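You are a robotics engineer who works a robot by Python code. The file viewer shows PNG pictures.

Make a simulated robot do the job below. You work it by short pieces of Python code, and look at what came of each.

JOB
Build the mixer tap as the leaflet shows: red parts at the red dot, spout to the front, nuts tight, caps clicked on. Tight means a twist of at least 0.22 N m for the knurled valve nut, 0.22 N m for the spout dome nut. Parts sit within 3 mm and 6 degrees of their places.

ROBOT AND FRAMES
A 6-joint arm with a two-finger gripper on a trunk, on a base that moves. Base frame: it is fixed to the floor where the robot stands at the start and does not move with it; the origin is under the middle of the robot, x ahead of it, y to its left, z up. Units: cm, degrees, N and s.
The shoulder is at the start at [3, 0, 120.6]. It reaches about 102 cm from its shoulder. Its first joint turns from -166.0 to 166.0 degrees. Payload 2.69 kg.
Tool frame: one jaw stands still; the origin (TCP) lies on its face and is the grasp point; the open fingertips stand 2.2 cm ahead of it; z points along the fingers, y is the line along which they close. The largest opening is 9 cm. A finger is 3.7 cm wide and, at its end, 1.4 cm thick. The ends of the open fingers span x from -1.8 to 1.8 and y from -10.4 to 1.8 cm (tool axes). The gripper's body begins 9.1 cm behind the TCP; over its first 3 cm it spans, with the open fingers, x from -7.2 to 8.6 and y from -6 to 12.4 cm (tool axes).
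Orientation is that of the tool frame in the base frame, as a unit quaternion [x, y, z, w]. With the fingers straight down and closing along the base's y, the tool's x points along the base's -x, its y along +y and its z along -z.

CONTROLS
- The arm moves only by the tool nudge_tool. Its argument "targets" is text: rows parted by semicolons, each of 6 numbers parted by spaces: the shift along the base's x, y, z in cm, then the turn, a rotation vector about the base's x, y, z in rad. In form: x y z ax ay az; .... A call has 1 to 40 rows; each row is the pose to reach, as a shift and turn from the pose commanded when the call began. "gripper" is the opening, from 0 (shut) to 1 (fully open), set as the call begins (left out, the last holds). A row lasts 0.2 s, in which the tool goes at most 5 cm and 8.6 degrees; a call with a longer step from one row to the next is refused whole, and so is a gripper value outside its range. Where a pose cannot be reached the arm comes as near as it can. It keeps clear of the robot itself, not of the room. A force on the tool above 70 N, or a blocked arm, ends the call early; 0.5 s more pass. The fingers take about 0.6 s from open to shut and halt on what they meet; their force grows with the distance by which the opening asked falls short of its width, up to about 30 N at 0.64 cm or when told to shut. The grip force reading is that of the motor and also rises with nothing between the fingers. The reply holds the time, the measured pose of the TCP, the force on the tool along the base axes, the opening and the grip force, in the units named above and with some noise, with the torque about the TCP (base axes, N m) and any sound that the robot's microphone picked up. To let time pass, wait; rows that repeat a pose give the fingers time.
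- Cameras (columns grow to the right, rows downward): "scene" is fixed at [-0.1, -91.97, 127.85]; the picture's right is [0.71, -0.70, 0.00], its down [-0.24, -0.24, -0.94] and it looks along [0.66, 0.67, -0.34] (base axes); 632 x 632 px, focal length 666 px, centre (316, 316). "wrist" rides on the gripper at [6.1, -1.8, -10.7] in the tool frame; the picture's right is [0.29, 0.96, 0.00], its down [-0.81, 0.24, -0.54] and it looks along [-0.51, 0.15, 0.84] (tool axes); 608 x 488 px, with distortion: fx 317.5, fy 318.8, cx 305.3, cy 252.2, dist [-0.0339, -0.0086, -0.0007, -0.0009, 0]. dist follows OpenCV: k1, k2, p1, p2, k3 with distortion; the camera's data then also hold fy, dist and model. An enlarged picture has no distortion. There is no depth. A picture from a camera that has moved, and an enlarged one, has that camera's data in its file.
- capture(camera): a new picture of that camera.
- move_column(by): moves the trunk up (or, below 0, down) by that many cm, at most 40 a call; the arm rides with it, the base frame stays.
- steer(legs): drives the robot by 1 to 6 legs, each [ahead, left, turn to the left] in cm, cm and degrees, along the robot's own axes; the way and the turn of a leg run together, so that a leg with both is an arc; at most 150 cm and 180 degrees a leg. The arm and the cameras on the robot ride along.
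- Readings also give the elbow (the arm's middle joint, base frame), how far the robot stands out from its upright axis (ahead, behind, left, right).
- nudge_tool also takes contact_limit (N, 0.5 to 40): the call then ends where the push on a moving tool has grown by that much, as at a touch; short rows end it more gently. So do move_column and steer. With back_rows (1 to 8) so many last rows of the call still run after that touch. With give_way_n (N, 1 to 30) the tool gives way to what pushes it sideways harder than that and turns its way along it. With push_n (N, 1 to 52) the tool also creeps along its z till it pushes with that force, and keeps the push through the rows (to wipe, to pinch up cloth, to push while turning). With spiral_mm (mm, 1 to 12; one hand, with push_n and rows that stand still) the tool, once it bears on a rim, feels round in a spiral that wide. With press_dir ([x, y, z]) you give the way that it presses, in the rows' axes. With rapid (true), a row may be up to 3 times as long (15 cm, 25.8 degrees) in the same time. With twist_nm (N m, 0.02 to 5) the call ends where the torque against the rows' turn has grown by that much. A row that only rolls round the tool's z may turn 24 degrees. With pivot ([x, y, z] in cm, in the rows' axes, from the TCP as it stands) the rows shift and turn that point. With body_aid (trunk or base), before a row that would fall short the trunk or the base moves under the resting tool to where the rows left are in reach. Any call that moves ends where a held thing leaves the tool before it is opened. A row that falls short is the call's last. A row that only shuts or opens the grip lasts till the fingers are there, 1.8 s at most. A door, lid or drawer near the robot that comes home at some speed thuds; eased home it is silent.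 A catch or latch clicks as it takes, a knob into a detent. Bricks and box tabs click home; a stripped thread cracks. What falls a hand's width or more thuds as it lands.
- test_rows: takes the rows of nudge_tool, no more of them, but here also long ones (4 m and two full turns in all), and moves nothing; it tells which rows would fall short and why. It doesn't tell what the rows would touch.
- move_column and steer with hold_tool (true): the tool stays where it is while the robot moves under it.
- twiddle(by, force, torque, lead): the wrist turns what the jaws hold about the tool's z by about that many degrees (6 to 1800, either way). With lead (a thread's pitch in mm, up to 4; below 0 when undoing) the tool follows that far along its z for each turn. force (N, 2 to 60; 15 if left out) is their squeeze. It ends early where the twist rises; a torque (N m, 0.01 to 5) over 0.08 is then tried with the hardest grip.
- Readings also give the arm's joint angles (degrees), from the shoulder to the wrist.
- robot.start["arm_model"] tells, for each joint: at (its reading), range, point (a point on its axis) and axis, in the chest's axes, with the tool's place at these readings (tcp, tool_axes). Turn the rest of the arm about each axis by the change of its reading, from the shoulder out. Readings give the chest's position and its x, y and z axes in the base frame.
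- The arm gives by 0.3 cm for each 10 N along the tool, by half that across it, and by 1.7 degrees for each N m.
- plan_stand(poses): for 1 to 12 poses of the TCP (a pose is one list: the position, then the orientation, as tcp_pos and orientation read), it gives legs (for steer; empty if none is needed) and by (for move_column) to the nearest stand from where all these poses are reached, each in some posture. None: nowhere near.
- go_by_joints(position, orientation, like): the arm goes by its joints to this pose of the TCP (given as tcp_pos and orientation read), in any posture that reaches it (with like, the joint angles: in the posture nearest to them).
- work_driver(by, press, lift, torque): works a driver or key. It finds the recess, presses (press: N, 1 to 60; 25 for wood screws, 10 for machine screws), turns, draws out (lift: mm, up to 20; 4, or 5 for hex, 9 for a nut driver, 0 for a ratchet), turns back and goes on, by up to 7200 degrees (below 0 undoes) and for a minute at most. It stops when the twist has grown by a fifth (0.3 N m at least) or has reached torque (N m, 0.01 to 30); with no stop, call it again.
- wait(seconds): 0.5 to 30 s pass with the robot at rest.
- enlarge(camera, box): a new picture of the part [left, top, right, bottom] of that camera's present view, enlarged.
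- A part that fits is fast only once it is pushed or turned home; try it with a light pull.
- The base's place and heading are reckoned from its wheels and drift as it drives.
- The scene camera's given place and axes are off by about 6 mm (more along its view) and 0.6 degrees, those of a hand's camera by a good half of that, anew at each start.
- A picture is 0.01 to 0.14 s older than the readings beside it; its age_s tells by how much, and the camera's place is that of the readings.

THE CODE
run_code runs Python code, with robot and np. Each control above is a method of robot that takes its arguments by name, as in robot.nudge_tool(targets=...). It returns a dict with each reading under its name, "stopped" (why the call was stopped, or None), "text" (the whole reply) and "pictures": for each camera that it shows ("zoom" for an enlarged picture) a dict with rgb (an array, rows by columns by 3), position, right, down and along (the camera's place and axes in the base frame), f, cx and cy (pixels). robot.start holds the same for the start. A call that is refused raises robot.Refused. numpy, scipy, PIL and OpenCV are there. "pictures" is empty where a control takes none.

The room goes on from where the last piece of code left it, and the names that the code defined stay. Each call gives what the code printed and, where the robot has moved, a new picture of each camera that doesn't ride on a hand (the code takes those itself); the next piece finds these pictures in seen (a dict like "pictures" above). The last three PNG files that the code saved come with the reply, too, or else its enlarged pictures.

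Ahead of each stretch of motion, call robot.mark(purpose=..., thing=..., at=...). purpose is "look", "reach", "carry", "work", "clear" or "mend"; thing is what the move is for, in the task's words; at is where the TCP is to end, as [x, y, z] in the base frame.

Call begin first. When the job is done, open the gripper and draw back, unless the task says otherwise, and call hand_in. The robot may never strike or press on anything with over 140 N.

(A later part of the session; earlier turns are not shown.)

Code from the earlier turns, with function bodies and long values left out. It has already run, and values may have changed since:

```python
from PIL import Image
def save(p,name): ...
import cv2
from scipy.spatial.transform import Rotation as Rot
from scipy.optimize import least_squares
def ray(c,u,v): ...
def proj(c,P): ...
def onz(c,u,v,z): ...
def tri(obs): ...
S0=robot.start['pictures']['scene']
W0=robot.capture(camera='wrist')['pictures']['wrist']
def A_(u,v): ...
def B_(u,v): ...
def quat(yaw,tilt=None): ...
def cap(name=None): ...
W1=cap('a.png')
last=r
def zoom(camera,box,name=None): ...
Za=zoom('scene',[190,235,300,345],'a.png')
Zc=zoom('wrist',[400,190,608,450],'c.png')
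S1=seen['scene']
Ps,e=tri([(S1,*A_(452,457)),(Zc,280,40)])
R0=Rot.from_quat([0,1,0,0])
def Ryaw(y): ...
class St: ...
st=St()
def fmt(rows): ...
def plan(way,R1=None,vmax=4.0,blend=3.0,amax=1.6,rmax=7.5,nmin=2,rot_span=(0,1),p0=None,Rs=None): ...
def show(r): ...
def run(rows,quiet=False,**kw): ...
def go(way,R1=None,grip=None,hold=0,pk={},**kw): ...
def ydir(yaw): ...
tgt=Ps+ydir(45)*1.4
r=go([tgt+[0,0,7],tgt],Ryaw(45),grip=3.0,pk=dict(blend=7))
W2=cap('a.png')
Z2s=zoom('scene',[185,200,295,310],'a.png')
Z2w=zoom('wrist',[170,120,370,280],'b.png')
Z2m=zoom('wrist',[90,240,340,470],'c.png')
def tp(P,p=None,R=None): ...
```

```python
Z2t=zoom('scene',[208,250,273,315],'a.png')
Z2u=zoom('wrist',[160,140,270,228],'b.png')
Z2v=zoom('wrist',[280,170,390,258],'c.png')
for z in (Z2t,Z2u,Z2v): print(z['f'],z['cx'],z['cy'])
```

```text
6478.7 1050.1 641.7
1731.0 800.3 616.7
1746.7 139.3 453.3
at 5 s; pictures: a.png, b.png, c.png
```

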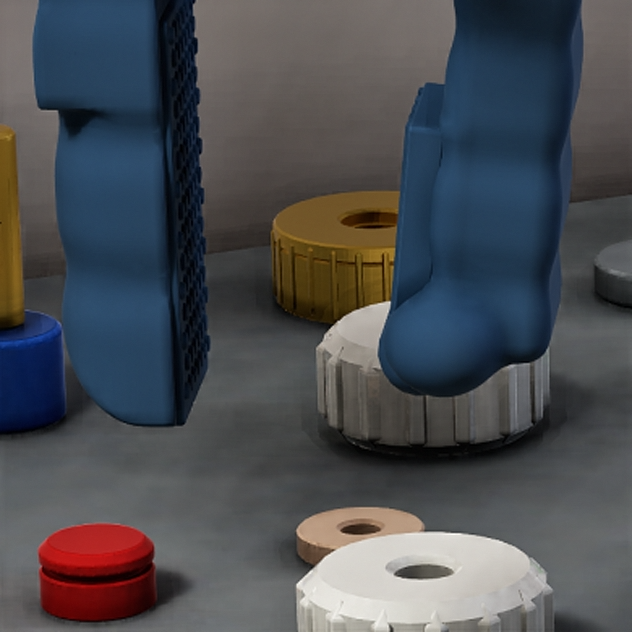

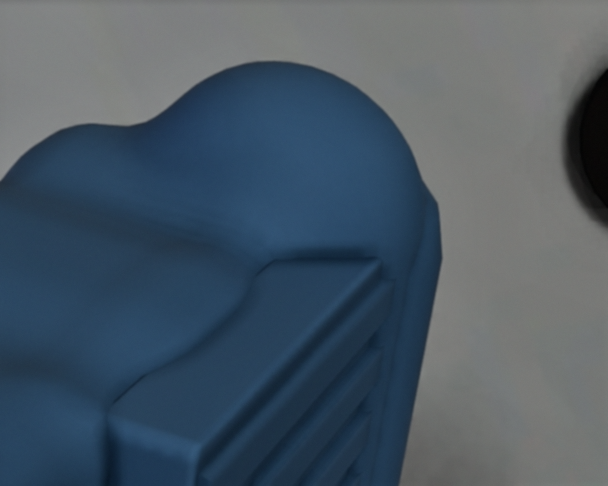

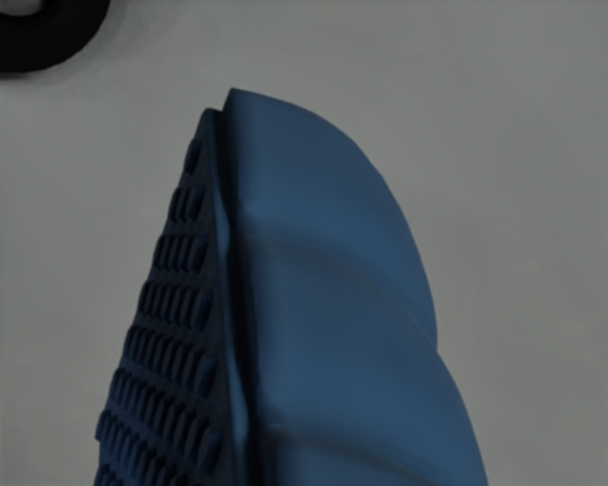

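```python
def shifted(c,d):
    c=dict(c); c['position']=np.array(c['position'])+d; return c
ref=tp([1.85,0.15,2.2])
def fixcam(c,uv,ref):
    o,d=ray(c,*uv); e=(ref-o)-d*((ref-o)@d); return e
es=fixcam(Z2t,(173,426),ref); ew=fixcam(Z2v,(231,88),ref)
print(st.R.inv().apply(es),st.R.inv().apply(ew))
cs=shifted(Z2t,es); cu=shifted(Z2u,ew); cv_=shifted(Z2v,ew)
def totool(P): return st.R.inv().apply(P-st.p)
for n,obs in {'fixed pad corner':[(cs,182,423),(cv_,207,110)],'mov pad top':[(cs,408,125),(cu,197,441)],'mov pad low':[(cs,392,312),(cu,378,258)],'ball':[(cs,438,336),(cu,274,218)]}.items():
    P,e=tri(obs); print(n,totool(P),e)
# rays of small corner
for uv in [(437,200),(441,260),(400,486)]:
    o,d=ray(cu,*uv); o=totool(o); d=st.R.inv().apply(d)
    print(uv,[o+d*(z-o[2])/d[2] for z in (0.8,1.2,1.6,2.0)])
for uv in [(379,350),(385,375),(430,396)]:
    o,d=ray(cs,*uv); o=totool(o); d=st.R.inv().apply(d)
    print('s',uv,[o+d*(x-o[0])/d[0] for x in (1.8,1.3,0.8)])
```

```text
[ 0.255 -0.312  0.918] [ 0.255 -0.031  0.094]
fixed pad corner [1.612 0.034 2.228] [0.0046864559522651105, 0.00468645595225523]
mov pad top [ 1.539 -3.785 -2.704] [0.05228601762149003, 0.052286017621468076]
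mov pad low [ 1.461 -3.437  0.397] [0.06960139727125553, 0.06960139727126244]
ball [ 1.383 -4.192  0.8  ] [0.11610807693246808, 0.1161080769324661]
(437, 200) [array([ 1.807, -3.235,  0.8  ]), array([ 1.649, -3.278,  1.2  ]), array([ 1.491, -3.322,  1.6  ]), array([ 1.334, -3.366,  2.   ])]
(441, 260) [array([ 1.38 , -3.129,  0.8  ]), array([ 1.208, -3.169,  1.2  ]), array([ 1.035, -3.209,  1.6  ]), array([ 0.863, -3.249,  2.   ])]
(400, 486) [array([-0.514, -3.103,  0.8  ]), array([-0.751, -3.143,  1.2  ]), array([-0.988, -3.182,  1.6  ]), array([-1.224, -3.221,  2.   ])]
s (379, 350) [array([ 1.8  , -3.177,  0.942]), array([ 1.3  , -3.121,  1.099]), array([ 0.8  , -3.064,  1.256])]
s (385, 375) [array([ 1.8  , -3.258,  1.358]), array([ 1.3  , -3.202,  1.517]), array([ 0.8  , -3.146,  1.676])]
s (430, 396) [array([ 1.8  , -3.963,  1.708]), array([ 1.3  , -3.91 ,  1.869]), array([ 0.8  , -3.858,  2.03 ])]
at 5 s; pictures: none, as the robot has not moved
```

```python
for i in range(2):
    r=robot.wait(seconds=0.5); p=cap()
    print(r['tcp_pos'],r['orientation'],r['ft_force'],r['joint angles'],p['position'],p['right'].tolist(),p['along'].tolist(),r['chest position'])
    g0=cv2.cvtColor(np.asarray(W2['rgb']).astype(np.uint8),cv2.COLOR_RGB2GRAY).astype(np.float32); g1=cv2.cvtColor(np.asarray(p['rgb']).astype(np.uint8),cv2.COLOR_RGB2GRAY).astype(np.float32)
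    print(cv2.phaseCorrelate(g0[130:195,250:315].copy(),g1[130:195,250:315].copy()))
print(W2['right'].tolist(),W2['along'].tolist())
# open-state ball
P,e=tri([(S0,70+422/2.873,70+597/2.873),(W0,22,152)])
print(R0.inv().apply(P-np.array([35.3,-35.7,109.7])),e)
```

```text
[60.61, -11.38, 97.25] [-0.383, 0.924, 0.002, 0.002] [0.2, -0.7, 0.0] [22.7, 25.9, 0.0, 135.2, 0.8, 18.7, -68.4] [ 57.6  -17.25 108.02] [-0.8804, 0.4744, -0.0011] [0.2566, 0.4742, -0.8422] [23.26, 2.87, 120.52]
((0.057572457374192254, 0.04414068051386266), 1.0031818821106429)
[60.61, -11.38, 97.25] [-0.383, 0.924, 0.002, 0.002] [0.5, -0.3, -0.1] [22.7, 25.9, 0.0, 135.2, 0.8, 18.7, -68.4] [ 57.6  -17.25 108.01] [-0.8804, 0.4744, -0.0011] [0.2566, 0.4742, -0.8422] [23.26, 2.86, 120.52]
((0.04496692226591392, 0.07362525433499201), 1.004952075580756)
[-0.8803, 0.4744, -0.0016] [0.257, 0.474, -0.8422]
[ 1.358 -9.466 -1.05 ] [0.13577285889244342, 0.13577285889243962]
at 6 s; pictures: scene
```

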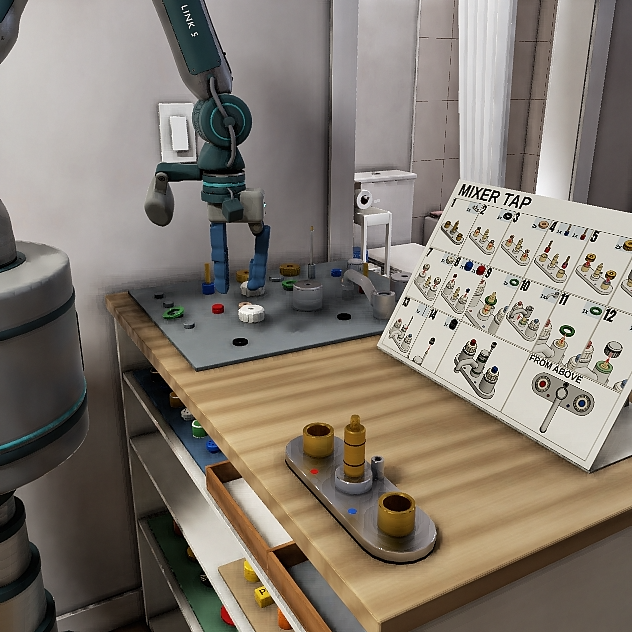

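```python
from scipy.ndimage import map_coordinates, gaussian_filter
CAL={'wrist':np.zeros(6),'scene':np.zeros(6)}
def kind(c): return 'scene' if abs(c['position'][1]+91.97)<0.05 else 'wrist'
def cc(c,cal=None):
    """camera with its mount correction"""
    if c.get('_c'): return c
    k=(CAL if cal is None else cal)[kind(c)]
    M=np.stack([c['right'],c['down'],c['along']],1); u,_,vt=np.linalg.svd(M); M=u@vt
    M2=M@Rot.from_rotvec(k[3:]).as_matrix()
    o=dict(c); o['position']=np.array(c['position'])+M@k[:3]; o['right'],o['down'],o['along']=M2.T; o['_c']=True
    return o
def circ(C,r,n=72,N=(0,0,1),a=None):
    N=np.array(N,float);N/=np.linalg.norm(N); e1=np.cross([0,1,0],N); e1/=np.linalg.norm(e1); e2=np.cross(N,e1)
    a=np.linspace(0,2*np.pi,n,endpoint=False) if a is None else np.asarray(a)
    return np.array(C)+r*(np.outer(np.cos(a),e1)+np.outer(np.sin(a),e2))
def draw(c,circles=(),pts=(),name=None,uv=(),scale=1):
    im=np.ascontiguousarray(np.asarray(c['rgb']).astype(np.uint8)).copy(); k=cc(c)
    for ci in circles:
        for u,v in proj(k,circ(ci[0],ci[1],48,*(ci[2:3]))):
            cv2.circle(im,(int(round((u-.5)*16)),int(round((v-.5)*16))),14,(0,255,255),-1,cv2.LINE_AA,4)
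    for P in pts:
        u,v=proj(k,P); cv2.drawMarker(im,(int(u),int(v)),(255,0,255),cv2.MARKER_CROSS,12,1)
    for u,v in uv: cv2.circle(im,(int(round((u-.5)*16)),int(round((v-.5)*16))),14,(255,0,0),-1,cv2.LINE_AA,4)
    if name: Image.fromarray(im).save(name)
    return im
Zs3=zoom('scene',[225,326,255,356],'a.png')
Zw3=zoom('wrist',[252,140,312,188],'b.png')
Zw4=zoom('wrist',[380,20,480,100],'c.png')
print(Zs3['f'],Zs3['cx'],Zs3['cy'],Zw3['f'],Zw3['cx'],Zw3['cy'])
```

```text
10661.2 1532.0 -84.0 3201.6 539.7 1131.7
at 6 s; pictures: a.png, b.png, c.png
```

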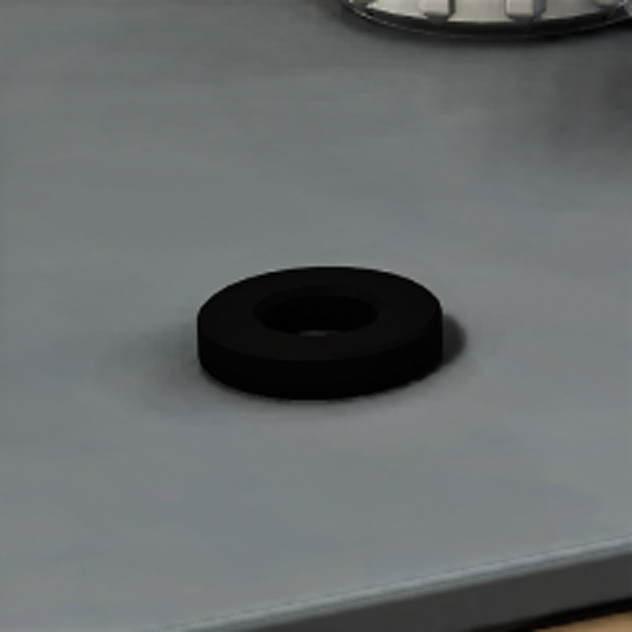

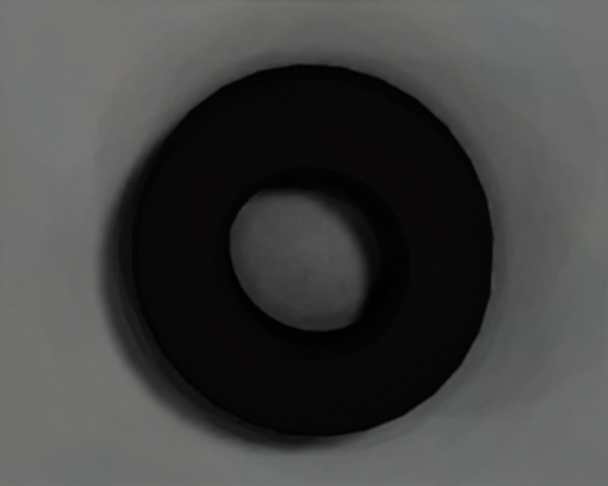

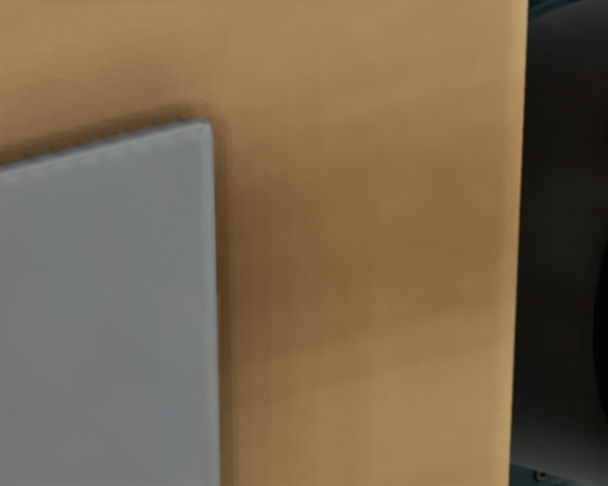

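```python
# nominal mount (columns: right, down, along in tool axes)
az=np.arctan2(0.2876,0.9578); el=np.arccos(0.8440)
rt=np.array([np.sin(az),np.cos(az),0]); al=np.array([-np.sin(el)*np.cos(az),np.sin(el)*np.sin(az),np.cos(el)]); MN=np.stack([rt,np.cross(al,rt),al],1); PN=np.array([6.1,-1.83,-10.7])
def toolpose(c):
    M=np.stack([c['right'],c['down'],c['along']],1); R=Rot.from_matrix(M@MN.T)
    return np.array(c['position'])-R.apply(PN),R
for c in (W0,W1,W2): p,R=toolpose(c); print(p,R.as_quat())
OBS=[]  # (name,cam,u,v,sigma_px)
def add(c,d,s=1.5):
    for k,(u,v) in d.items(): OBS.append((k,c,u,v,s))
add(Za,{'h1':(352,421),'h2':(358,277),'d1':(315,398),'n1':(325,215),'n2':(574,178),'gl':(497,240),'bc':(98,164),'rc':(161,408)})
add(Zs3,{'s1':(320,332)},3)
add(Zc,{'s1':(280,41),'h1':(316,176),'d1':(349,214),'h2':(367,290),'n1':(404,338),'n2':(318,394),'gl':(332,350),'rc':(408,170),'bc':(521,298)},1.2)
add(Z2m,{'h1':(361,114),'d1':(381,208),'h2':(335,329),'n1':(348,413),'n2':(193,432),'gl':(247,383)},1.2)
add(Zw3,{'s1':(313,250)},3)
add(Zw4,{'mc':(208,122)},4); add(W1,{'mc':(492,112.5)},1); add(S1,{'mc':A_(255,580)},0.7)
TOBS=[(Z2v,231,88,W2,3),(Z2t,173,426,W2,2)]   # fixed finger corner
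FC=np.array([1.8,0.15,2.2])
def BA(verbose=True):
    names=sorted({o[0] for o in OBS if sum(p[0]==o[0] for p in OBS)>1}); obs=[o for o in OBS if o[0] in names]
    P0=np.array([tri([(cc(o[1]),o[2],o[3]) for o in obs if o[0]==n])[0] for n in names])
    def res(x):
        cal={'wrist':x[:6],'scene':x[6:12]}; fc=x[12:15]; P=dict(zip(names,x[15:].reshape(-1,3))); out=[]; cache={}
        for n,c,u,v,s in obs:
            k=cache.setdefault(id(c),None) or cc(c,cal); cache[id(c)]=k
            sig=np.hypot(s,0.025*k['f']/np.linalg.norm(P[n]-k['position']))
            out+=list((proj(k,P[n])-[u,v])/sig)
        for c,u,v,w,s in TOBS:
            p,R=toolpose(w); out+=list((proj(cc(c,cal),p+R.apply(fc))-[u,v])/s)
        out+=list(x[:3]/0.3)+list(x[3:6]/0.006)+list(x[6:9]/0.9)+list(x[9:12]/0.011)+list((fc-FC)/[0.08,0.05,0.05])
        return np.array(out)
    x0=np.r_[CAL['wrist'],CAL['scene'],FC,P0.ravel()]
    s=least_squares(res,x0,loss='soft_l1',x_scale='jac'); x=s.x
    CAL['wrist']=x[:6].copy();CAL['scene']=x[6:12].copy(); PT=dict(zip(names,x[15:].reshape(-1,3)))
    sd=np.sqrt(np.diag(np.linalg.inv(s.jac.T@s.jac)))
    if verbose:
        print('wrist',x[:3],np.degrees(x[3:6]),'sd',sd[:3],np.degrees(sd[3:6])); print('scene',x[6:9],np.degrees(x[9:12])); print('fc',x[12:15],'rms',np.sqrt(np.mean(s.fun**2)))
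        for i,n in enumerate(names): print(n,PT[n],sd[15+3*i:18+3*i],np.array([np.hypot(*s.fun[2*j:2*j+2]) for j,o in enumerate(obs) if o[0]==n]).round(1))
    return PT
PT=BA()
```

```text
[ 35.321 -35.794 109.634] [ 0.  1. -0. -0.]
[ 58.345 -32.802 109.603] [-0.001  1.     0.002 -0.002]
[ 60.645 -11.611  97.352] [-0.382  0.924  0.     0.002]
wrist [ 0.05  -0.207  0.162] [-0.169 -0.382  0.308] sd [0.067 0.11  0.138] [0.255 0.141 0.217]
scene [ 0.165  0.476 -0.351] [-0.058  0.158 -0.144]
fc [1.776 0.165 2.193] rms 0.37725307494330773
bc [74.209 12.936 92.015] [0.326 0.436 0.261] [0.6 0.9]
d1 [74.155  1.325 86.368] [0.199 0.223 0.188] [0.2 0.3 0.4]
gl [89.954 10.122 86.596] [0.417 0.433 0.31 ] [0.3 1.3 0.4]
h1 [70.459 -5.092 88.086] [0.149 0.157 0.144] [0.1 0.2 0.2]
h2 [80.083  6.202 88.152] [0.291 0.321 0.233] [0.1 0.5 0.3]
mc [ 51.637 -14.82   85.559] [0.081 0.073 0.153] [0.2 0.5 0.1]
n1 [85.236 14.306 87.625] [0.426 0.5   0.322] [0.2 0.6 0.1]
n2 [95.404 11.773 87.55 ] [0.517 0.506 0.335] [0.2 0.9 0.7]
rc [68.478  2.045 87.209] [0.213 0.275 0.192] [0.4 0.6]
s1 [ 62.229 -12.123  86.025] [0.087 0.093 0.116] [0.1 0.6 0.1]
at 6 s; pictures: none, as the robot has not moved
```

```python
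p2,R2=toolpose(W2)
def tray(c,u,v,w=None):
    p,R=toolpose(c if w is None else w); o,d=ray(cc(c),u,v); return R.inv().apply(o-p),R.inv().apply(d)
rays=[tray(Z2t,*uv,W2) for uv in [(379,350),(385,375),(400,388),(430,396),(460,393),(480,384)]]+[tray(Z2u,*uv) for uv in [(170,105),(210,75),(270,61),(330,72),(380,108),(410,155)]]
s=least_squares(lambda x:[np.linalg.norm(np.cross(x[:3]-o,d))-x[3] for o,d in rays],[1,-4,0.8,0.9]); print(s.x,s.fun)
o,d=tray(Z2s,409,159,W2); print('hinge',[o+d*(x-o[0])/d[0] for x in (2.2,1.8)])
for uv in [(437,200),(441,260)]:
    o,d=tray(Z2u,*uv); print(uv,[o+d*(z-o[2])/d[2] for z in (0.8,1.2,1.6,2.0)])
im=np.asarray(Z2t['rgb']).astype(float)[250:420,350:570]; im=np.clip(im*2.0,0,255)
Image.fromarray(im.astype(np.uint8)).resize((880,680),Image.BICUBIC).save('a.png')
im=np.asarray(Z2u['rgb']).astype(float)[120:480,280:520]; im=np.clip(im*2.0,0,255)
Image.fromarray(im.astype(np.uint8)).resize((480,720),Image.BICUBIC).save('b.png')
```

```text
[ 1.383 -4.067  0.837  0.963] [-0.021  0.05   0.023 -0.04  -0.023  0.03  -0.01   0.001  0.009  0.015 -0.005 -0.029]
hinge [array([ 2.2  , -4.901, -8.378]), array([ 1.8  , -4.863, -8.288])]
(437, 200) [array([ 1.773, -3.082,  0.8  ]), array([ 1.616, -3.127,  1.2  ]), array([ 1.459, -3.173,  1.6  ]), array([ 1.301, -3.218,  2.   ])]
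(441, 260) [array([ 1.363, -2.984,  0.8  ]), array([ 1.191, -3.025,  1.2  ]), array([ 1.02 , -3.067,  1.6  ]), array([ 0.848, -3.109,  2.   ])]
at 6 s; pictures: a.png, b.png
```

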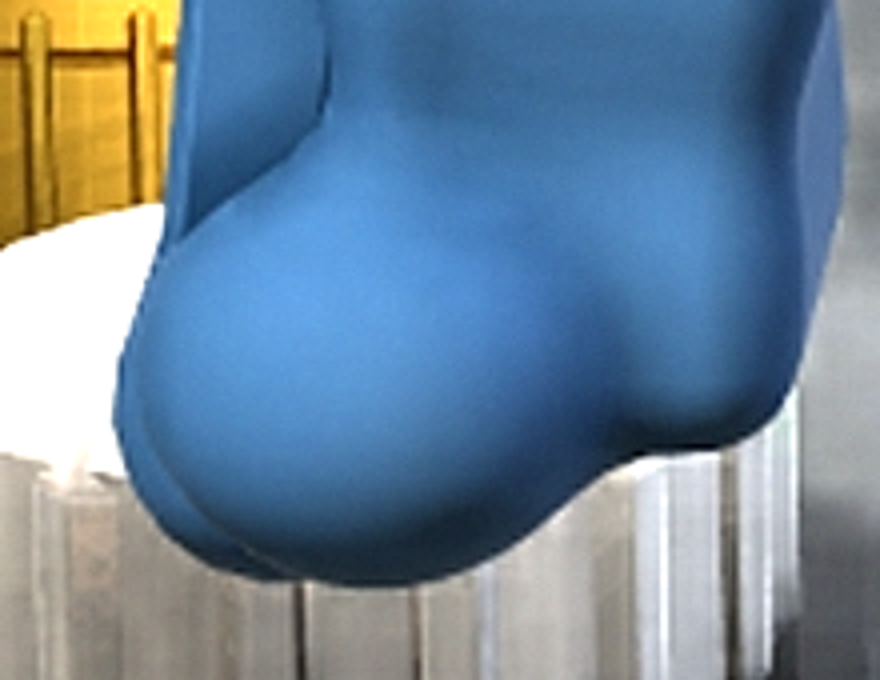

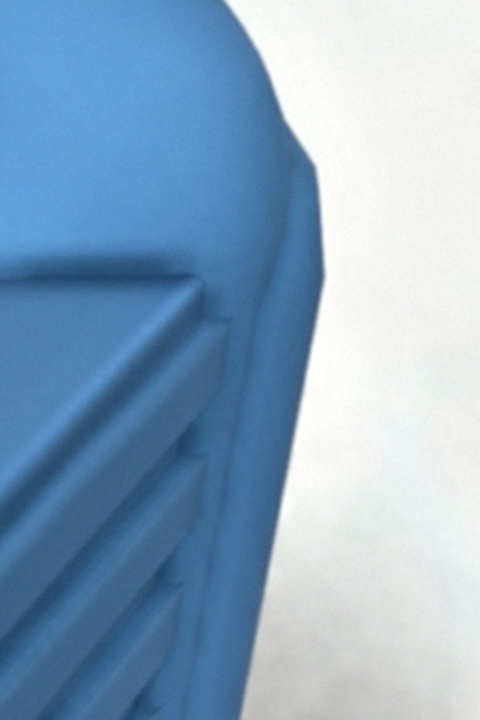

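```python
def sync(name=None):
    c=cap(name); st.p,st.R=toolpose(c); st.c=c; return c
def Rt(yaw,phi=0,pitch=0): return Ryaw(yaw)*Rot.from_euler('x',-phi,degrees=True)*Rot.from_euler('y',pitch,degrees=True)
HY,HZ,LL,RB=-4.87,-8.3,9.57,0.7
def ball(w): y=-(w+RB); return np.array([0,y,HZ+np.sqrt(LL**2-(y-HY)**2)])
def flatpose(C,rad,zf,yaw,phi,gap=0.12):
    """TCP so that the fixed tip corner is at height zf beside a disc of that radius"""
    R=Rt(yaw,phi); F=np.array([C[0],C[1],zf])+ydir(yaw)*(rad+gap+0.3*np.tan(np.radians(phi)))
    return F-R.apply([0,0,2.2]),R
for w in (2.25,2.7,3.0):
    R=Rt(45,8.5); print(w,(R.apply(ball(w))[2]-RB)-R.apply([0,0,2.2])[2])
sync()
ZM=85.8
p,R=flatpose(PT['s1'],1.2,ZM+1.6,45,8.5)
robot.mark(purpose='reach',thing='first black seal',at=[float(p[0]),float(p[1]),float(p[2]-1.5)])
r=go([p+[0,0,2],p],R,grip=2.7,pk=dict(vmax=2.5,rot_span=(0,0.8)))
W3=sync('a.png'); print(st.p,p,np.degrees((st.R*R.inv()).as_rotvec()))
Z3w=zoom('wrist',[220,105,360,217],'b.png'); Z3s=zoom('scene',[208,295,273,360],'c.png')
```

```text
2.25 -0.023810293908561153
2.7 -0.17044113933103233
3.0 -0.25610897323903714
clock=7.6 tcp_pos=[61.48, -11.22, 89.33] orientation=[-0.382, 0.921, 0.067, -0.033] ft_force=[0.9, 0.1, -0.3] moment=[0.0, 0.01, 0.02] opening=2.73 grasp_force=0.1 | stopped: None
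   > joints allow a turn about the tool's z of: [250.0, -90.0]
   cmd [ 61.494 -11.387  89.576]
[ 61.471 -11.136  89.461] [ 61.494 -11.387  89.576] [-0.384  0.38   0.046]
at 8 s; pictures: scene, a.png, b.png, c.png
```

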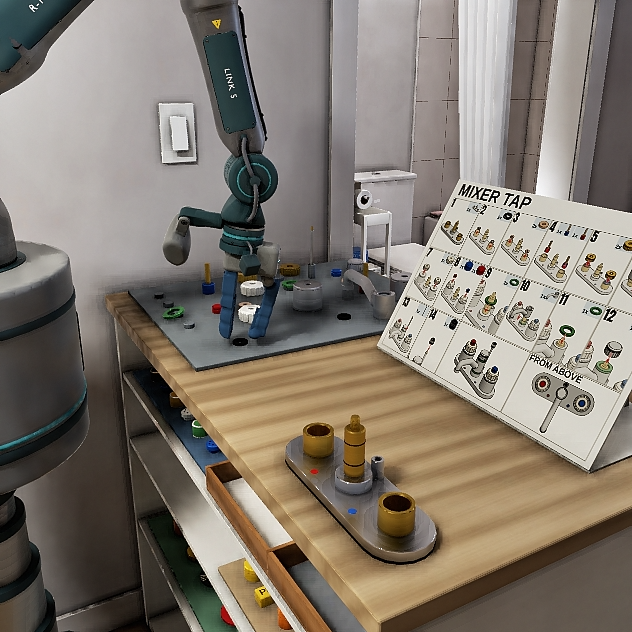

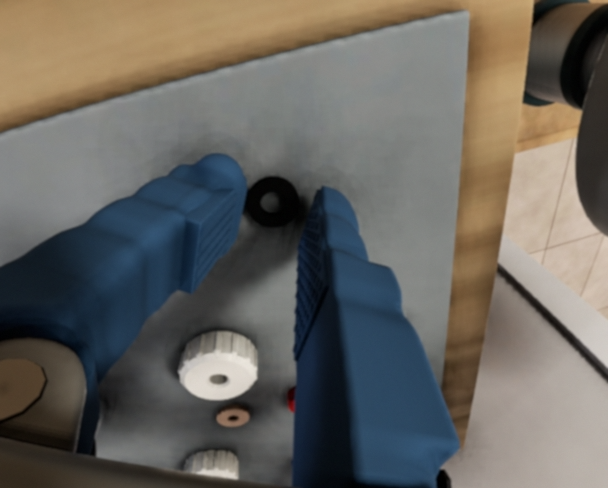

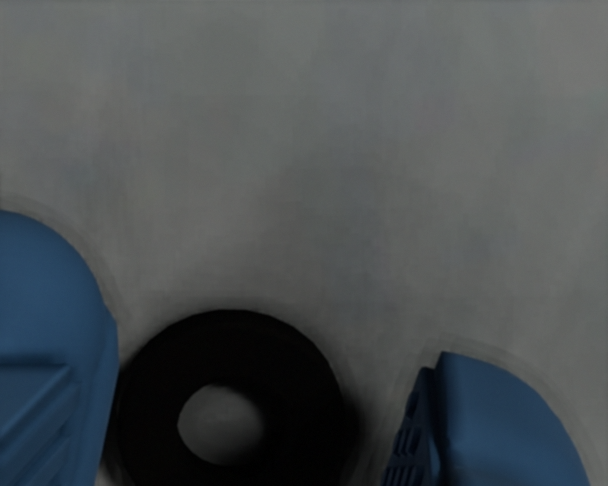

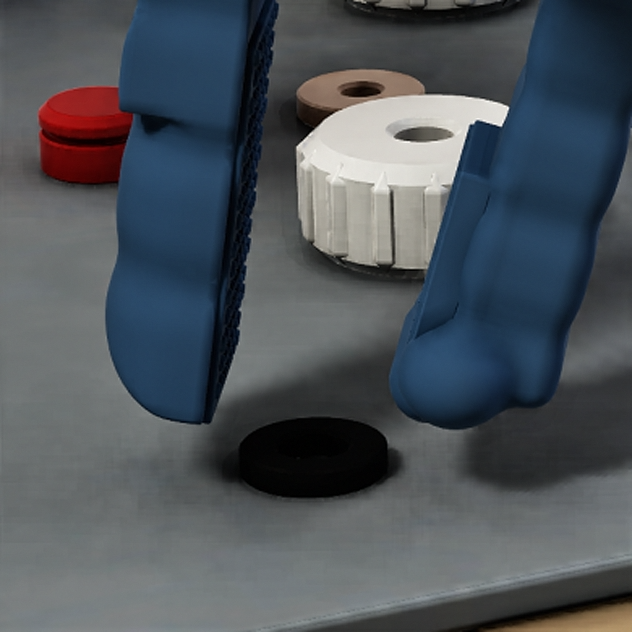

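```python
fc=np.array([1.776,0.165,2.193])
r2=st.hist[0][2]; r3=st.hist[1][2]
for nm,(c,w,rr,uv) in {'2':(Z2t,W2,r2,(173,426)),'3':(Z3s,W3,r3,(201,423))}.items():
    p,R=toolpose(w); print(nm,'cam-derived',proj(cc(c),p+R.apply(fc))-uv,'reading',proj(cc(c),np.array(rr['tcp_pos'])+Rot.from_quat(rr['orientation']).apply(fc))-uv, 'rot diff',np.degrees((R*Rot.from_quat(rr['orientation']).inv()).as_rotvec()))
Z3w=zoom('wrist',[232,170,312,234],'a.png'); Z3h=zoom('wrist',[160,320,300,432],'b.png'); Z3c=zoom('wrist',[430,0,510,64],'c.png')
print(proj(cc(Z3w),PT['s1']),proj(cc(Z3h),PT['h1']),proj(cc(Z3h),PT['d1']),proj(cc(Z3c),PT['mc']))
W3b=cap(); print(toolpose(W3b)[0])
```

```text
2 cam-derived [-0.061  0.03 ] reading [-11.306   2.176] rot diff [-0.066 -0.005 -0.064]
3 cam-derived [-5.003 -1.903] reading [-1.169  6.628] rot diff [-0.03  -0.045 -0.049]
[297.175 222.747] [253.108 254.053] [317.404 417.32 ] [287.499  58.126]
[ 61.471 -11.136  89.461]
at 8 s; pictures: a.png, b.png, c.png
```

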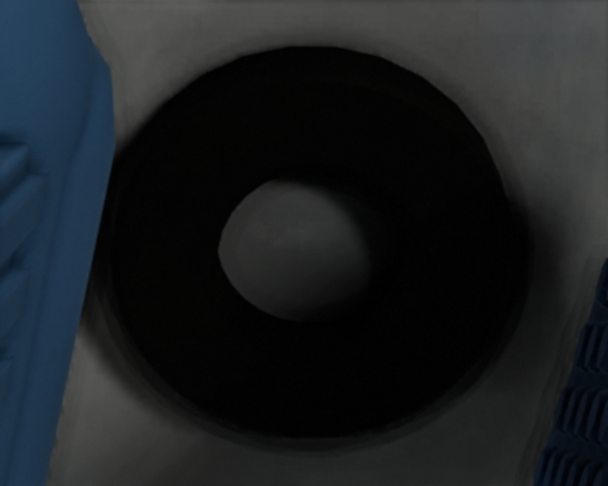

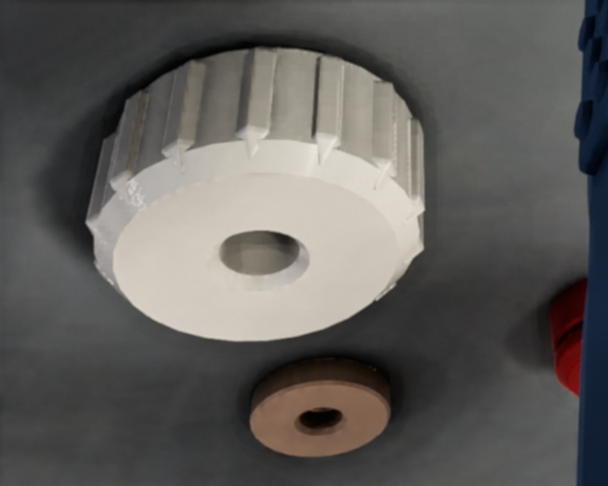

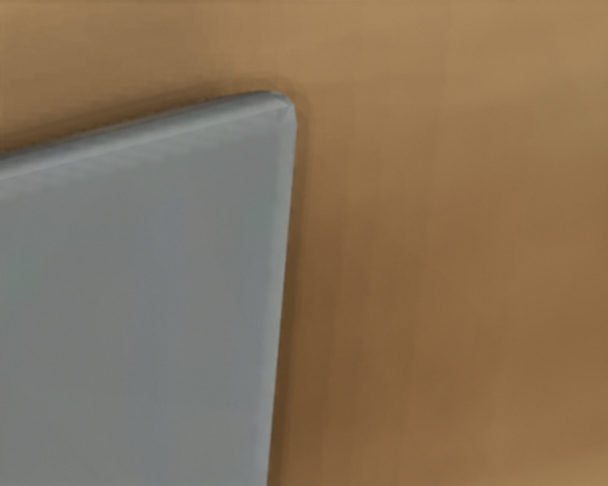

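```python
add(Z3w,{'s1':(310,242)},4); add(Z3h,{'h1':(262,259),'d1':(319,421)},2); add(Z3c,{'mc':(283,103)},6)
TOBS.append((Z3s,201,423,W3,2))
OFF={}
def key(c): return tuple(np.round(np.array(c['position'])/0.1).astype(int))
def grp(c,keys):
    for k in keys:
        if np.linalg.norm(np.array(k)-c['position'])<0.035: return k
    return None
def BA(verbose=True,so=0.06):
    names=sorted({o[0] for o in OBS if sum(p[0]==o[0] for p in OBS)>1}); obs=[o for o in OBS if o[0] in names]
    keys=[]
    for c in [o[1] for o in obs]+[t[3] for t in TOBS]:
        if kind(c)=='wrist' and grp(c,keys) is None: keys.append(tuple(c['position']))
    cams={id(o[1]):o[1] for o in obs}; cams.update({id(t[0]):t[0] for t in TOBS})
    gi={i:(keys.index(grp(c,keys)) if kind(c)=='wrist' else None) for i,c in cams.items()}
    tps=[(toolpose(t[3]),keys.index(grp(t[3],keys))) for t in TOBS]
    P0=np.array([tri([(cc(o[1]),o[2],o[3]) for o in obs if o[0]==n])[0] for n in names]); nk=len(keys)
    def res(x):
        cal={'wrist':x[:6],'scene':x[6:12]}; fc=x[12:15]; off=x[15:15+3*nk].reshape(-1,3); P=dict(zip(names,x[15+3*nk:].reshape(-1,3))); out=[]
        K={}
        for i,c in cams.items():
            k=cc(c,cal)
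            if gi[i] is not None: k['position']=k['position']+off[gi[i]]
            K[i]=k
        for n,c,u,v,s in obs:
            k=K[id(c)]; sig=np.hypot(s,0.012*k['f']/np.linalg.norm(P[n]-k['position']))
            out+=list((proj(k,P[n])-[u,v])/sig)
        for (c,u,v,w,s),((p,R),g) in zip(TOBS,tps):
            out+=list((proj(K[id(c)],p+off[g]+R.apply(fc))-[u,v])/s)
        out+=list(x[:3]/0.3)+list(x[3:6]/0.006)+list(x[6:9]/0.9)+list(x[9:12]/0.011)+list((fc-FC)/[0.08,0.05,0.05])+list(off.ravel()/so)
        return np.array(out)
    x0=np.r_[CAL['wrist'],CAL['scene'],FC,np.zeros(3*nk),P0.ravel()]
    s=least_squares(res,x0,loss='soft_l1',x_scale='jac'); x=s.x
    CAL['wrist']=x[:6].copy();CAL['scene']=x[6:12].copy(); PT=dict(zip(names,x[15+3*nk:].reshape(-1,3)))
    OFF.clear(); OFF.update(dict(zip(keys,x[15:15+3*nk].reshape(-1,3))))
    sd=np.sqrt(np.diag(np.linalg.inv(s.jac.T@s.jac)))
    if verbose:
        print('wrist',x[:3],np.degrees(x[3:6]),'sd',sd[:3],np.degrees(sd[3:6])); print('scene',x[6:9],np.degrees(x[9:12])); print('fc',x[12:15],'rms',np.sqrt(np.mean(s.fun**2)))
        for k,v in OFF.items(): print('off',np.array(k),v)
        for i,n in enumerate(names): print(n,PT[n],sd[15+3*nk+3*i:18+3*nk+3*i],np.array([np.hypot(*s.fun[2*j:2*j+2]) for j,o in enumerate(obs) if o[0]==n]).round(1))
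    return PT
PT=BA()
print(onz(cc(Z3w),310,242,PT['s1'][2]))
```

```text
wrist [ 0.033 -0.214  0.097] [-0.221 -0.322  0.267] sd [0.068 0.1   0.117] [0.248 0.161 0.235]
scene [ 0.233  0.599 -0.521] [ 0.014  0.109 -0.146]
fc [1.783 0.163 2.192] rms 0.42861974364964445
off [ 52.29 -34.68 120.32] [0.023 0.005 0.003]
off [ 57.59 -17.24 108.03] [-0.001  0.071 -0.   ]
off [ 59.63 -17.78  99.83] [-0.02  -0.082 -0.001]
bc [74.231 13.089 92.037] [0.321 0.435 0.251] [0.6 1.1]
d1 [74.214  1.45  86.37 ] [0.192 0.23  0.164] [0.8 0.6 0.1 0.8]
gl [90.024 10.296 86.609] [0.398 0.416 0.274] [0.2 1.3 0.3]
h1 [70.472 -4.976 88.085] [0.146 0.168 0.126] [0.4 0.4 0.2 0.5]
h2 [80.128  6.355 88.161] [0.28  0.318 0.213] [0.1 0.5 0.4]
mc [ 51.618 -14.742  85.51 ] [0.096 0.1   0.128] [0.9 0.4 0.  0.5]
n1 [85.284 14.483 87.647] [0.41  0.485 0.296] [0.2 0.6 0.2]
n2 [95.48  11.953 87.573] [0.496 0.488 0.294] [0.2 1.  0.7]
rc [68.493  2.172 87.208] [0.208 0.276 0.174] [0.4 0.7]
s1 [ 62.229 -12.052  86.011] [0.09  0.112 0.094] [0.1 0.5 0.3 0.3]
[ 62.241 -11.973  86.011]
at 8 s; pictures: none, as the robot has not moved
```

```python
def touch(target,R1=None,slow=0.5,step=0.1,over=0.3,limit=3.0,fast=0.6,grip=None,**kw):
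    """go to target (xy first), last `slow` cm and `over` beyond in short rows, ending on contact"""
    d=np.array(target,float)-st.p; rv=np.zeros(3) if R1 is None else (R1*st.R.inv()).as_rotvec()
    h=-d[2]; rows=[]; hf=max(h-slow,0); n=max(2,int(np.ceil(hf/fast)))
    for i in range(1,n+1):
        f=min(1,i/max(1,min(n-1,3))); rows.append(np.r_[d[:2]*f,-hf*i/n,rv*f])
    z=hf
    while z<h+over-1e-6 and len(rows)<40:
        z+=step; rows.append(np.r_[d[:2],-z,rv])
    if grip is not None: kw['gripper']=grip/9
    return run(rows,contact_limit=limit,**kw)
C=onz(cc(Z3w),310,242,86.0)
p,R=flatpose(C,1.2,85.8+0.15,45,8.5); print(p)
r=touch(p,R,limit=3)
W4=sync(); print(st.p,st.p+st.R.apply([0,0,2.2]),st.p+st.R.apply(ball(2.7))-[0,0,RB])
Z4w=zoom('wrist',[215,150,355,262],'a.png'); Z4s=zoom('scene',[215,310,270,365],'b.png')
```

```text
[ 61.508 -11.233  88.126]
clock=10.2 tcp_pos=[61.4, -11.39, 87.98] orientation=[-0.382, 0.921, 0.069, -0.026] ft_force=[0.7, -1.1, 1.2] moment=[-0.06, -0.04, 0.0] opening=2.73 grasp_force=0.9 | stopped: stopped in row 10: the force on the tool changed by as much as was asked; the commanded pose now lies on the row's line, as far along as the tool got
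   > joints allow a turn about the tool's z of: [250.0, -90.0]
   > stopped in row 10: the force on the tool changed by as much as was asked; the commanded pose now lies on the row's line, as far along as the tool got
   cmd [ 61.4  -11.39  87.98]
[ 61.407 -11.443  88.025] [ 61.184 -11.207  85.849] [ 63.674 -13.691  85.68 ]
at 10 s; pictures: scene, a.png, b.png
```

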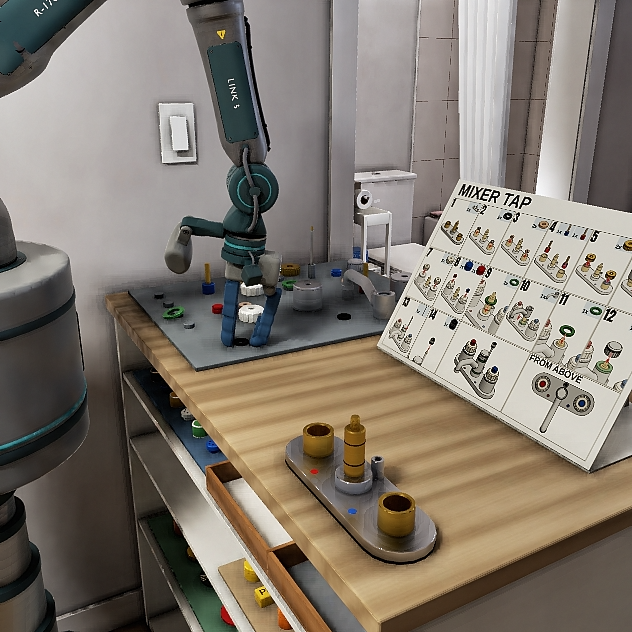

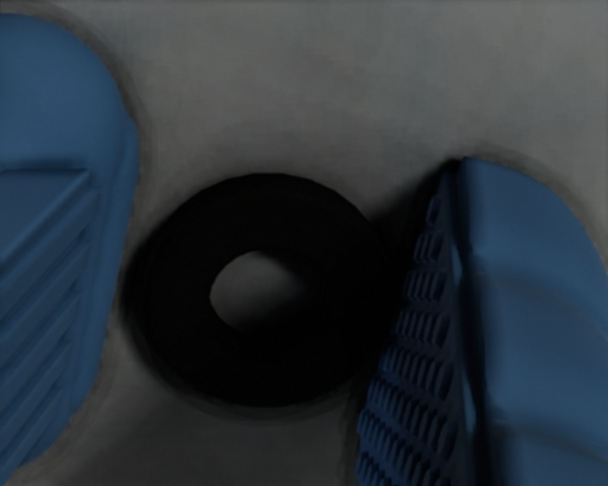

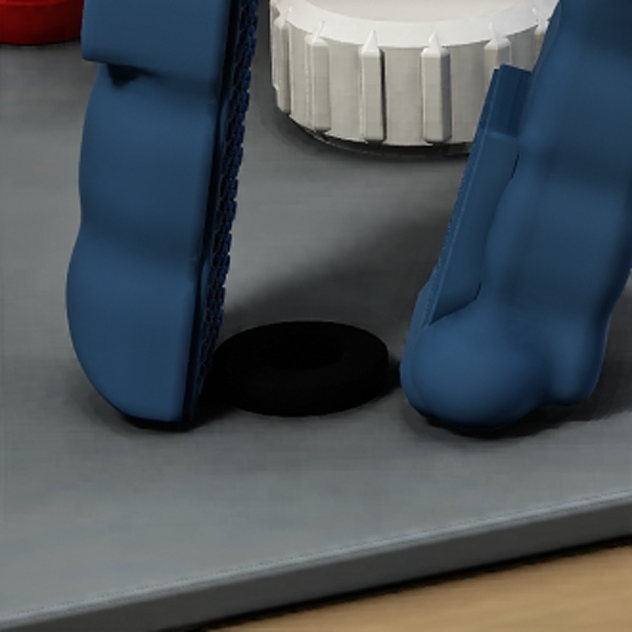

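```python
robot.mark(purpose='reach',thing='first black seal',at=[float(x) for x in st.p])
r=run([[0,0,-0.06,0,0,0],[0,0,-0.1,0,0,0],[0,0,-0.1,0,0,0],[0,0,-0.1,0,0,0]],gripper=1.95/9)
W5=cap(); print(toolpose(W5)[0])
Z5w=zoom('wrist',[215,150,355,262],'a.png'); Z5s=zoom('scene',[215,310,270,365],'b.png')
```

```text
clock=11.4 tcp_pos=[61.39, -11.38, 87.95] orientation=[-0.382, 0.921, 0.07, -0.026] ft_force=[1.1, -1.3, 2.9] moment=[-0.06, 0.02, 0.03] opening=2.23 grasp_force=11.3 | stopped: None
   > mean force: [0.73, -1.35, 3.38]
   > joints allow a turn about the tool's z of: [250.0, -90.0]
   cmd [ 61.407 -11.443  87.925]
[ 61.397 -11.444  87.997]
at 11 s; pictures: scene, a.png, b.png
```

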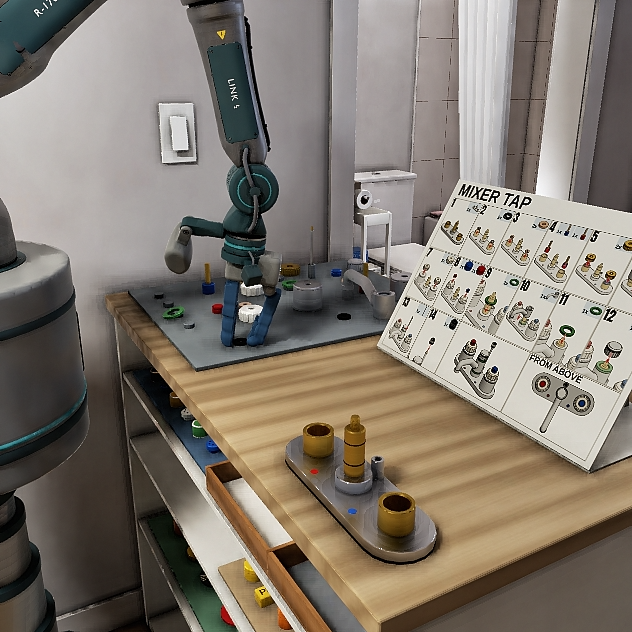

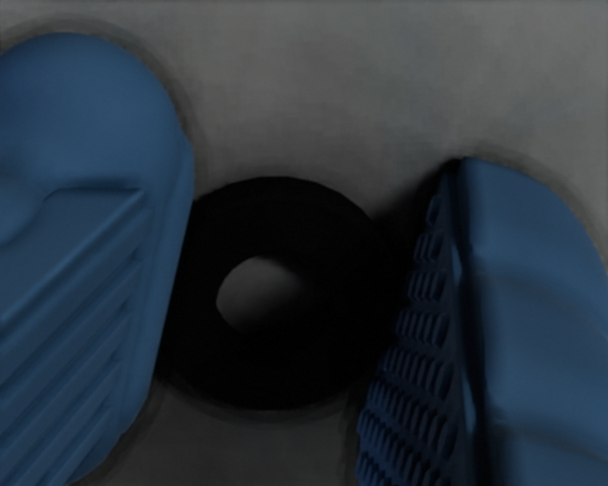

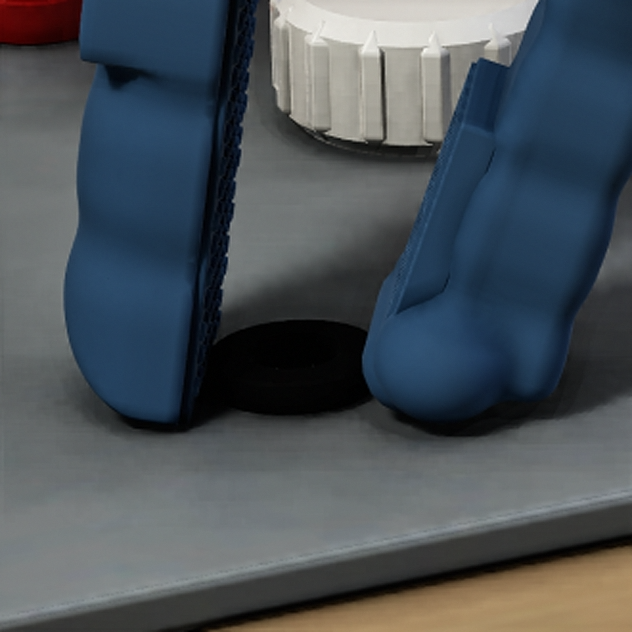

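```python
ZpR=zoom('scene',[293,412,345,464],'a.png'); ZpB=zoom('scene',[370,487,422,539],'b.png'); ZpC=zoom('scene',[315,408,405,498],'c.png')
for z in (ZpR,ZpB,ZpC): print(z['f'],z['cx'],z['cy'])
```

```text
8098.4 279.5 -1166.8
8098.4 -656.3 -2078.3
4679.1 7.0 -646.0
at 11 s; pictures: a.png, b.png, c.png
```

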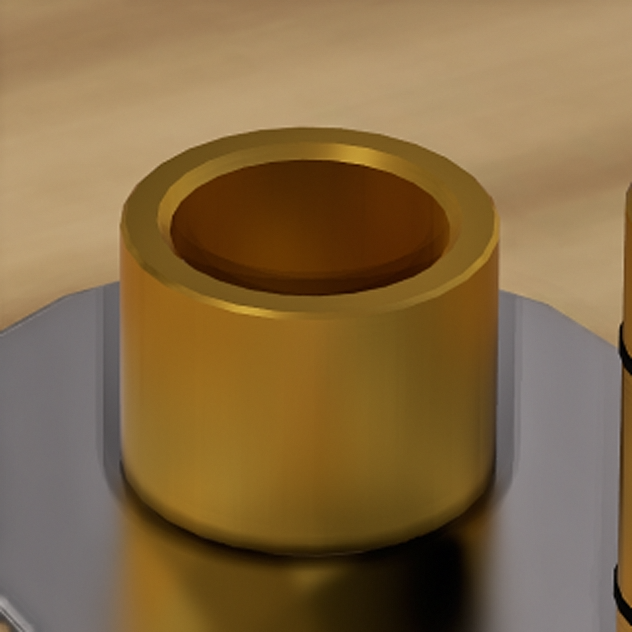

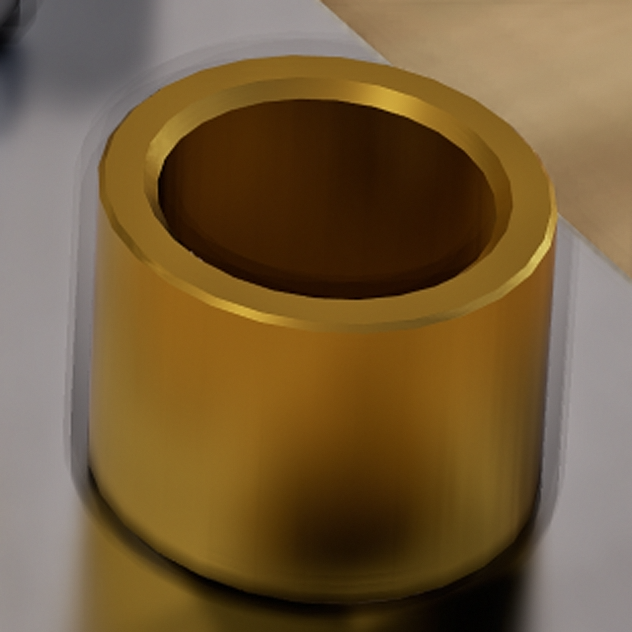

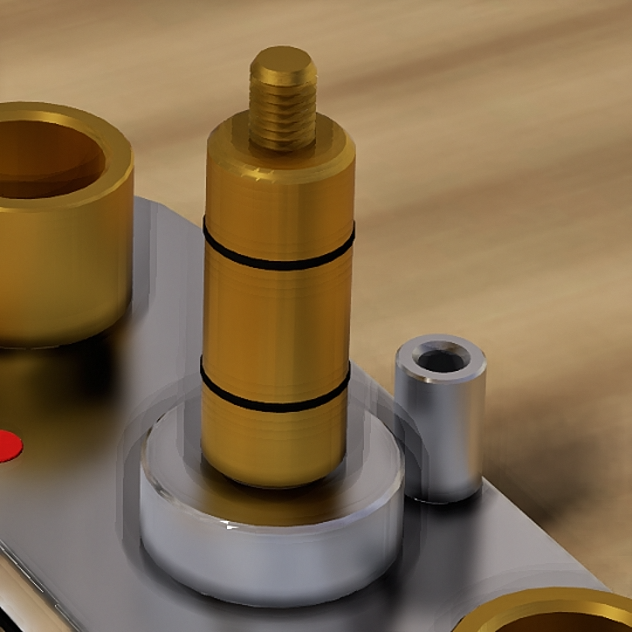

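```python
for n,o in {'red':[(S0,314.3,471.5),(W0,179.5,174.5)],'blue':[(S0,352.2,511),(W0,108,135)],'potR':[(ZpR,310,218),(W0,198,215)]}.items():
    print(n,tri([(cc(c),u,v) for c,u,v in o]))
potR=onz(cc(ZpR),310,218,89.3); potB=onz(cc(ZpB),328,187,89.3); print(potR,potB,np.linalg.norm(potR-potB))
pw,Rw=toolpose(W5)
seal_t=Rw.inv().apply(onz(cc(Z5w),272,293,85.98)-pw); print('seal in tool',seal_t)
robot.mark(purpose='carry',thing='first black seal',at=[float(potR[0]-0.7),float(potR[1]+0.7),91.6])
r=go([st.p+[0,0,2.0]],pk=dict(vmax=1.0,amax=0.5))
if r['opening']>2.1 and r['stopped'] is None:
    sync()
    R=Rt(45,8.5); p=potR+[0,0,3.5]-R.apply(seal_t)
    r=go([[st.p[0],st.p[1],p[2]+2.5],p+[0,0,2.5],p],R,pk=dict(vmax=3.5,amax=1.0,blend=[4,2.5]))
    W6=sync('a.png'); print(st.p,p)
    Z6w=zoom('wrist',[200,130,360,258],'b.png'); Z6s=zoom('scene',[285,375,365,455],'c.png')
```

```text
red (array([ 44.083, -47.758,  86.24 ]), [0.03973358253928217, 0.039733582539297416])
blue (array([ 41.856, -55.417,  86.206]), [0.03138507487362277, 0.03138507487361788])
potR (array([ 47.347, -44.814,  88.747]), [0.2421271350694414, 0.24212713506942068])
[ 47.005 -45.426  89.3  ] [ 42.653 -60.296  89.3  ] 15.493244012977955
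seal in tool [ 0.    -1.289  1.845]
clock=12.5 tcp_pos=[61.41, -11.36, 89.94] orientation=[-0.382, 0.921, 0.072, -0.026] ft_force=[0.1, -0.9, -0.1] moment=[0.01, 0.01, 0.04] opening=2.23 grasp_force=11.9 | stopped: None
   > joints allow a turn about the tool's z of: [250.0, -90.0]
   cmd [ 61.407 -11.443  89.925]
clock=13.9 tcp_pos=[61.5, -11.77, 95.06] orientation=[-0.383, 0.921, 0.069, -0.026] ft_force=[-1.0, 0.6, 0.4] moment=[-0.01, -0.02, -0.02] opening=1.94 grasp_force=0.0 | stopped: stopped in row 5: the held thing left the tool; the commanded pose is now the measured one
   > joints allow a turn about the tool's z of: [250.0, -90.0]
   > stopped in row 5: the held thing left the tool; the commanded pose is now the measured one
   cmd [ 61.5  -11.77  95.06]
[ 61.43  -11.826  94.923] [ 46.296 -44.718  94.816]
at 14 s; pictures: scene, a.png, b.png, c.png
```

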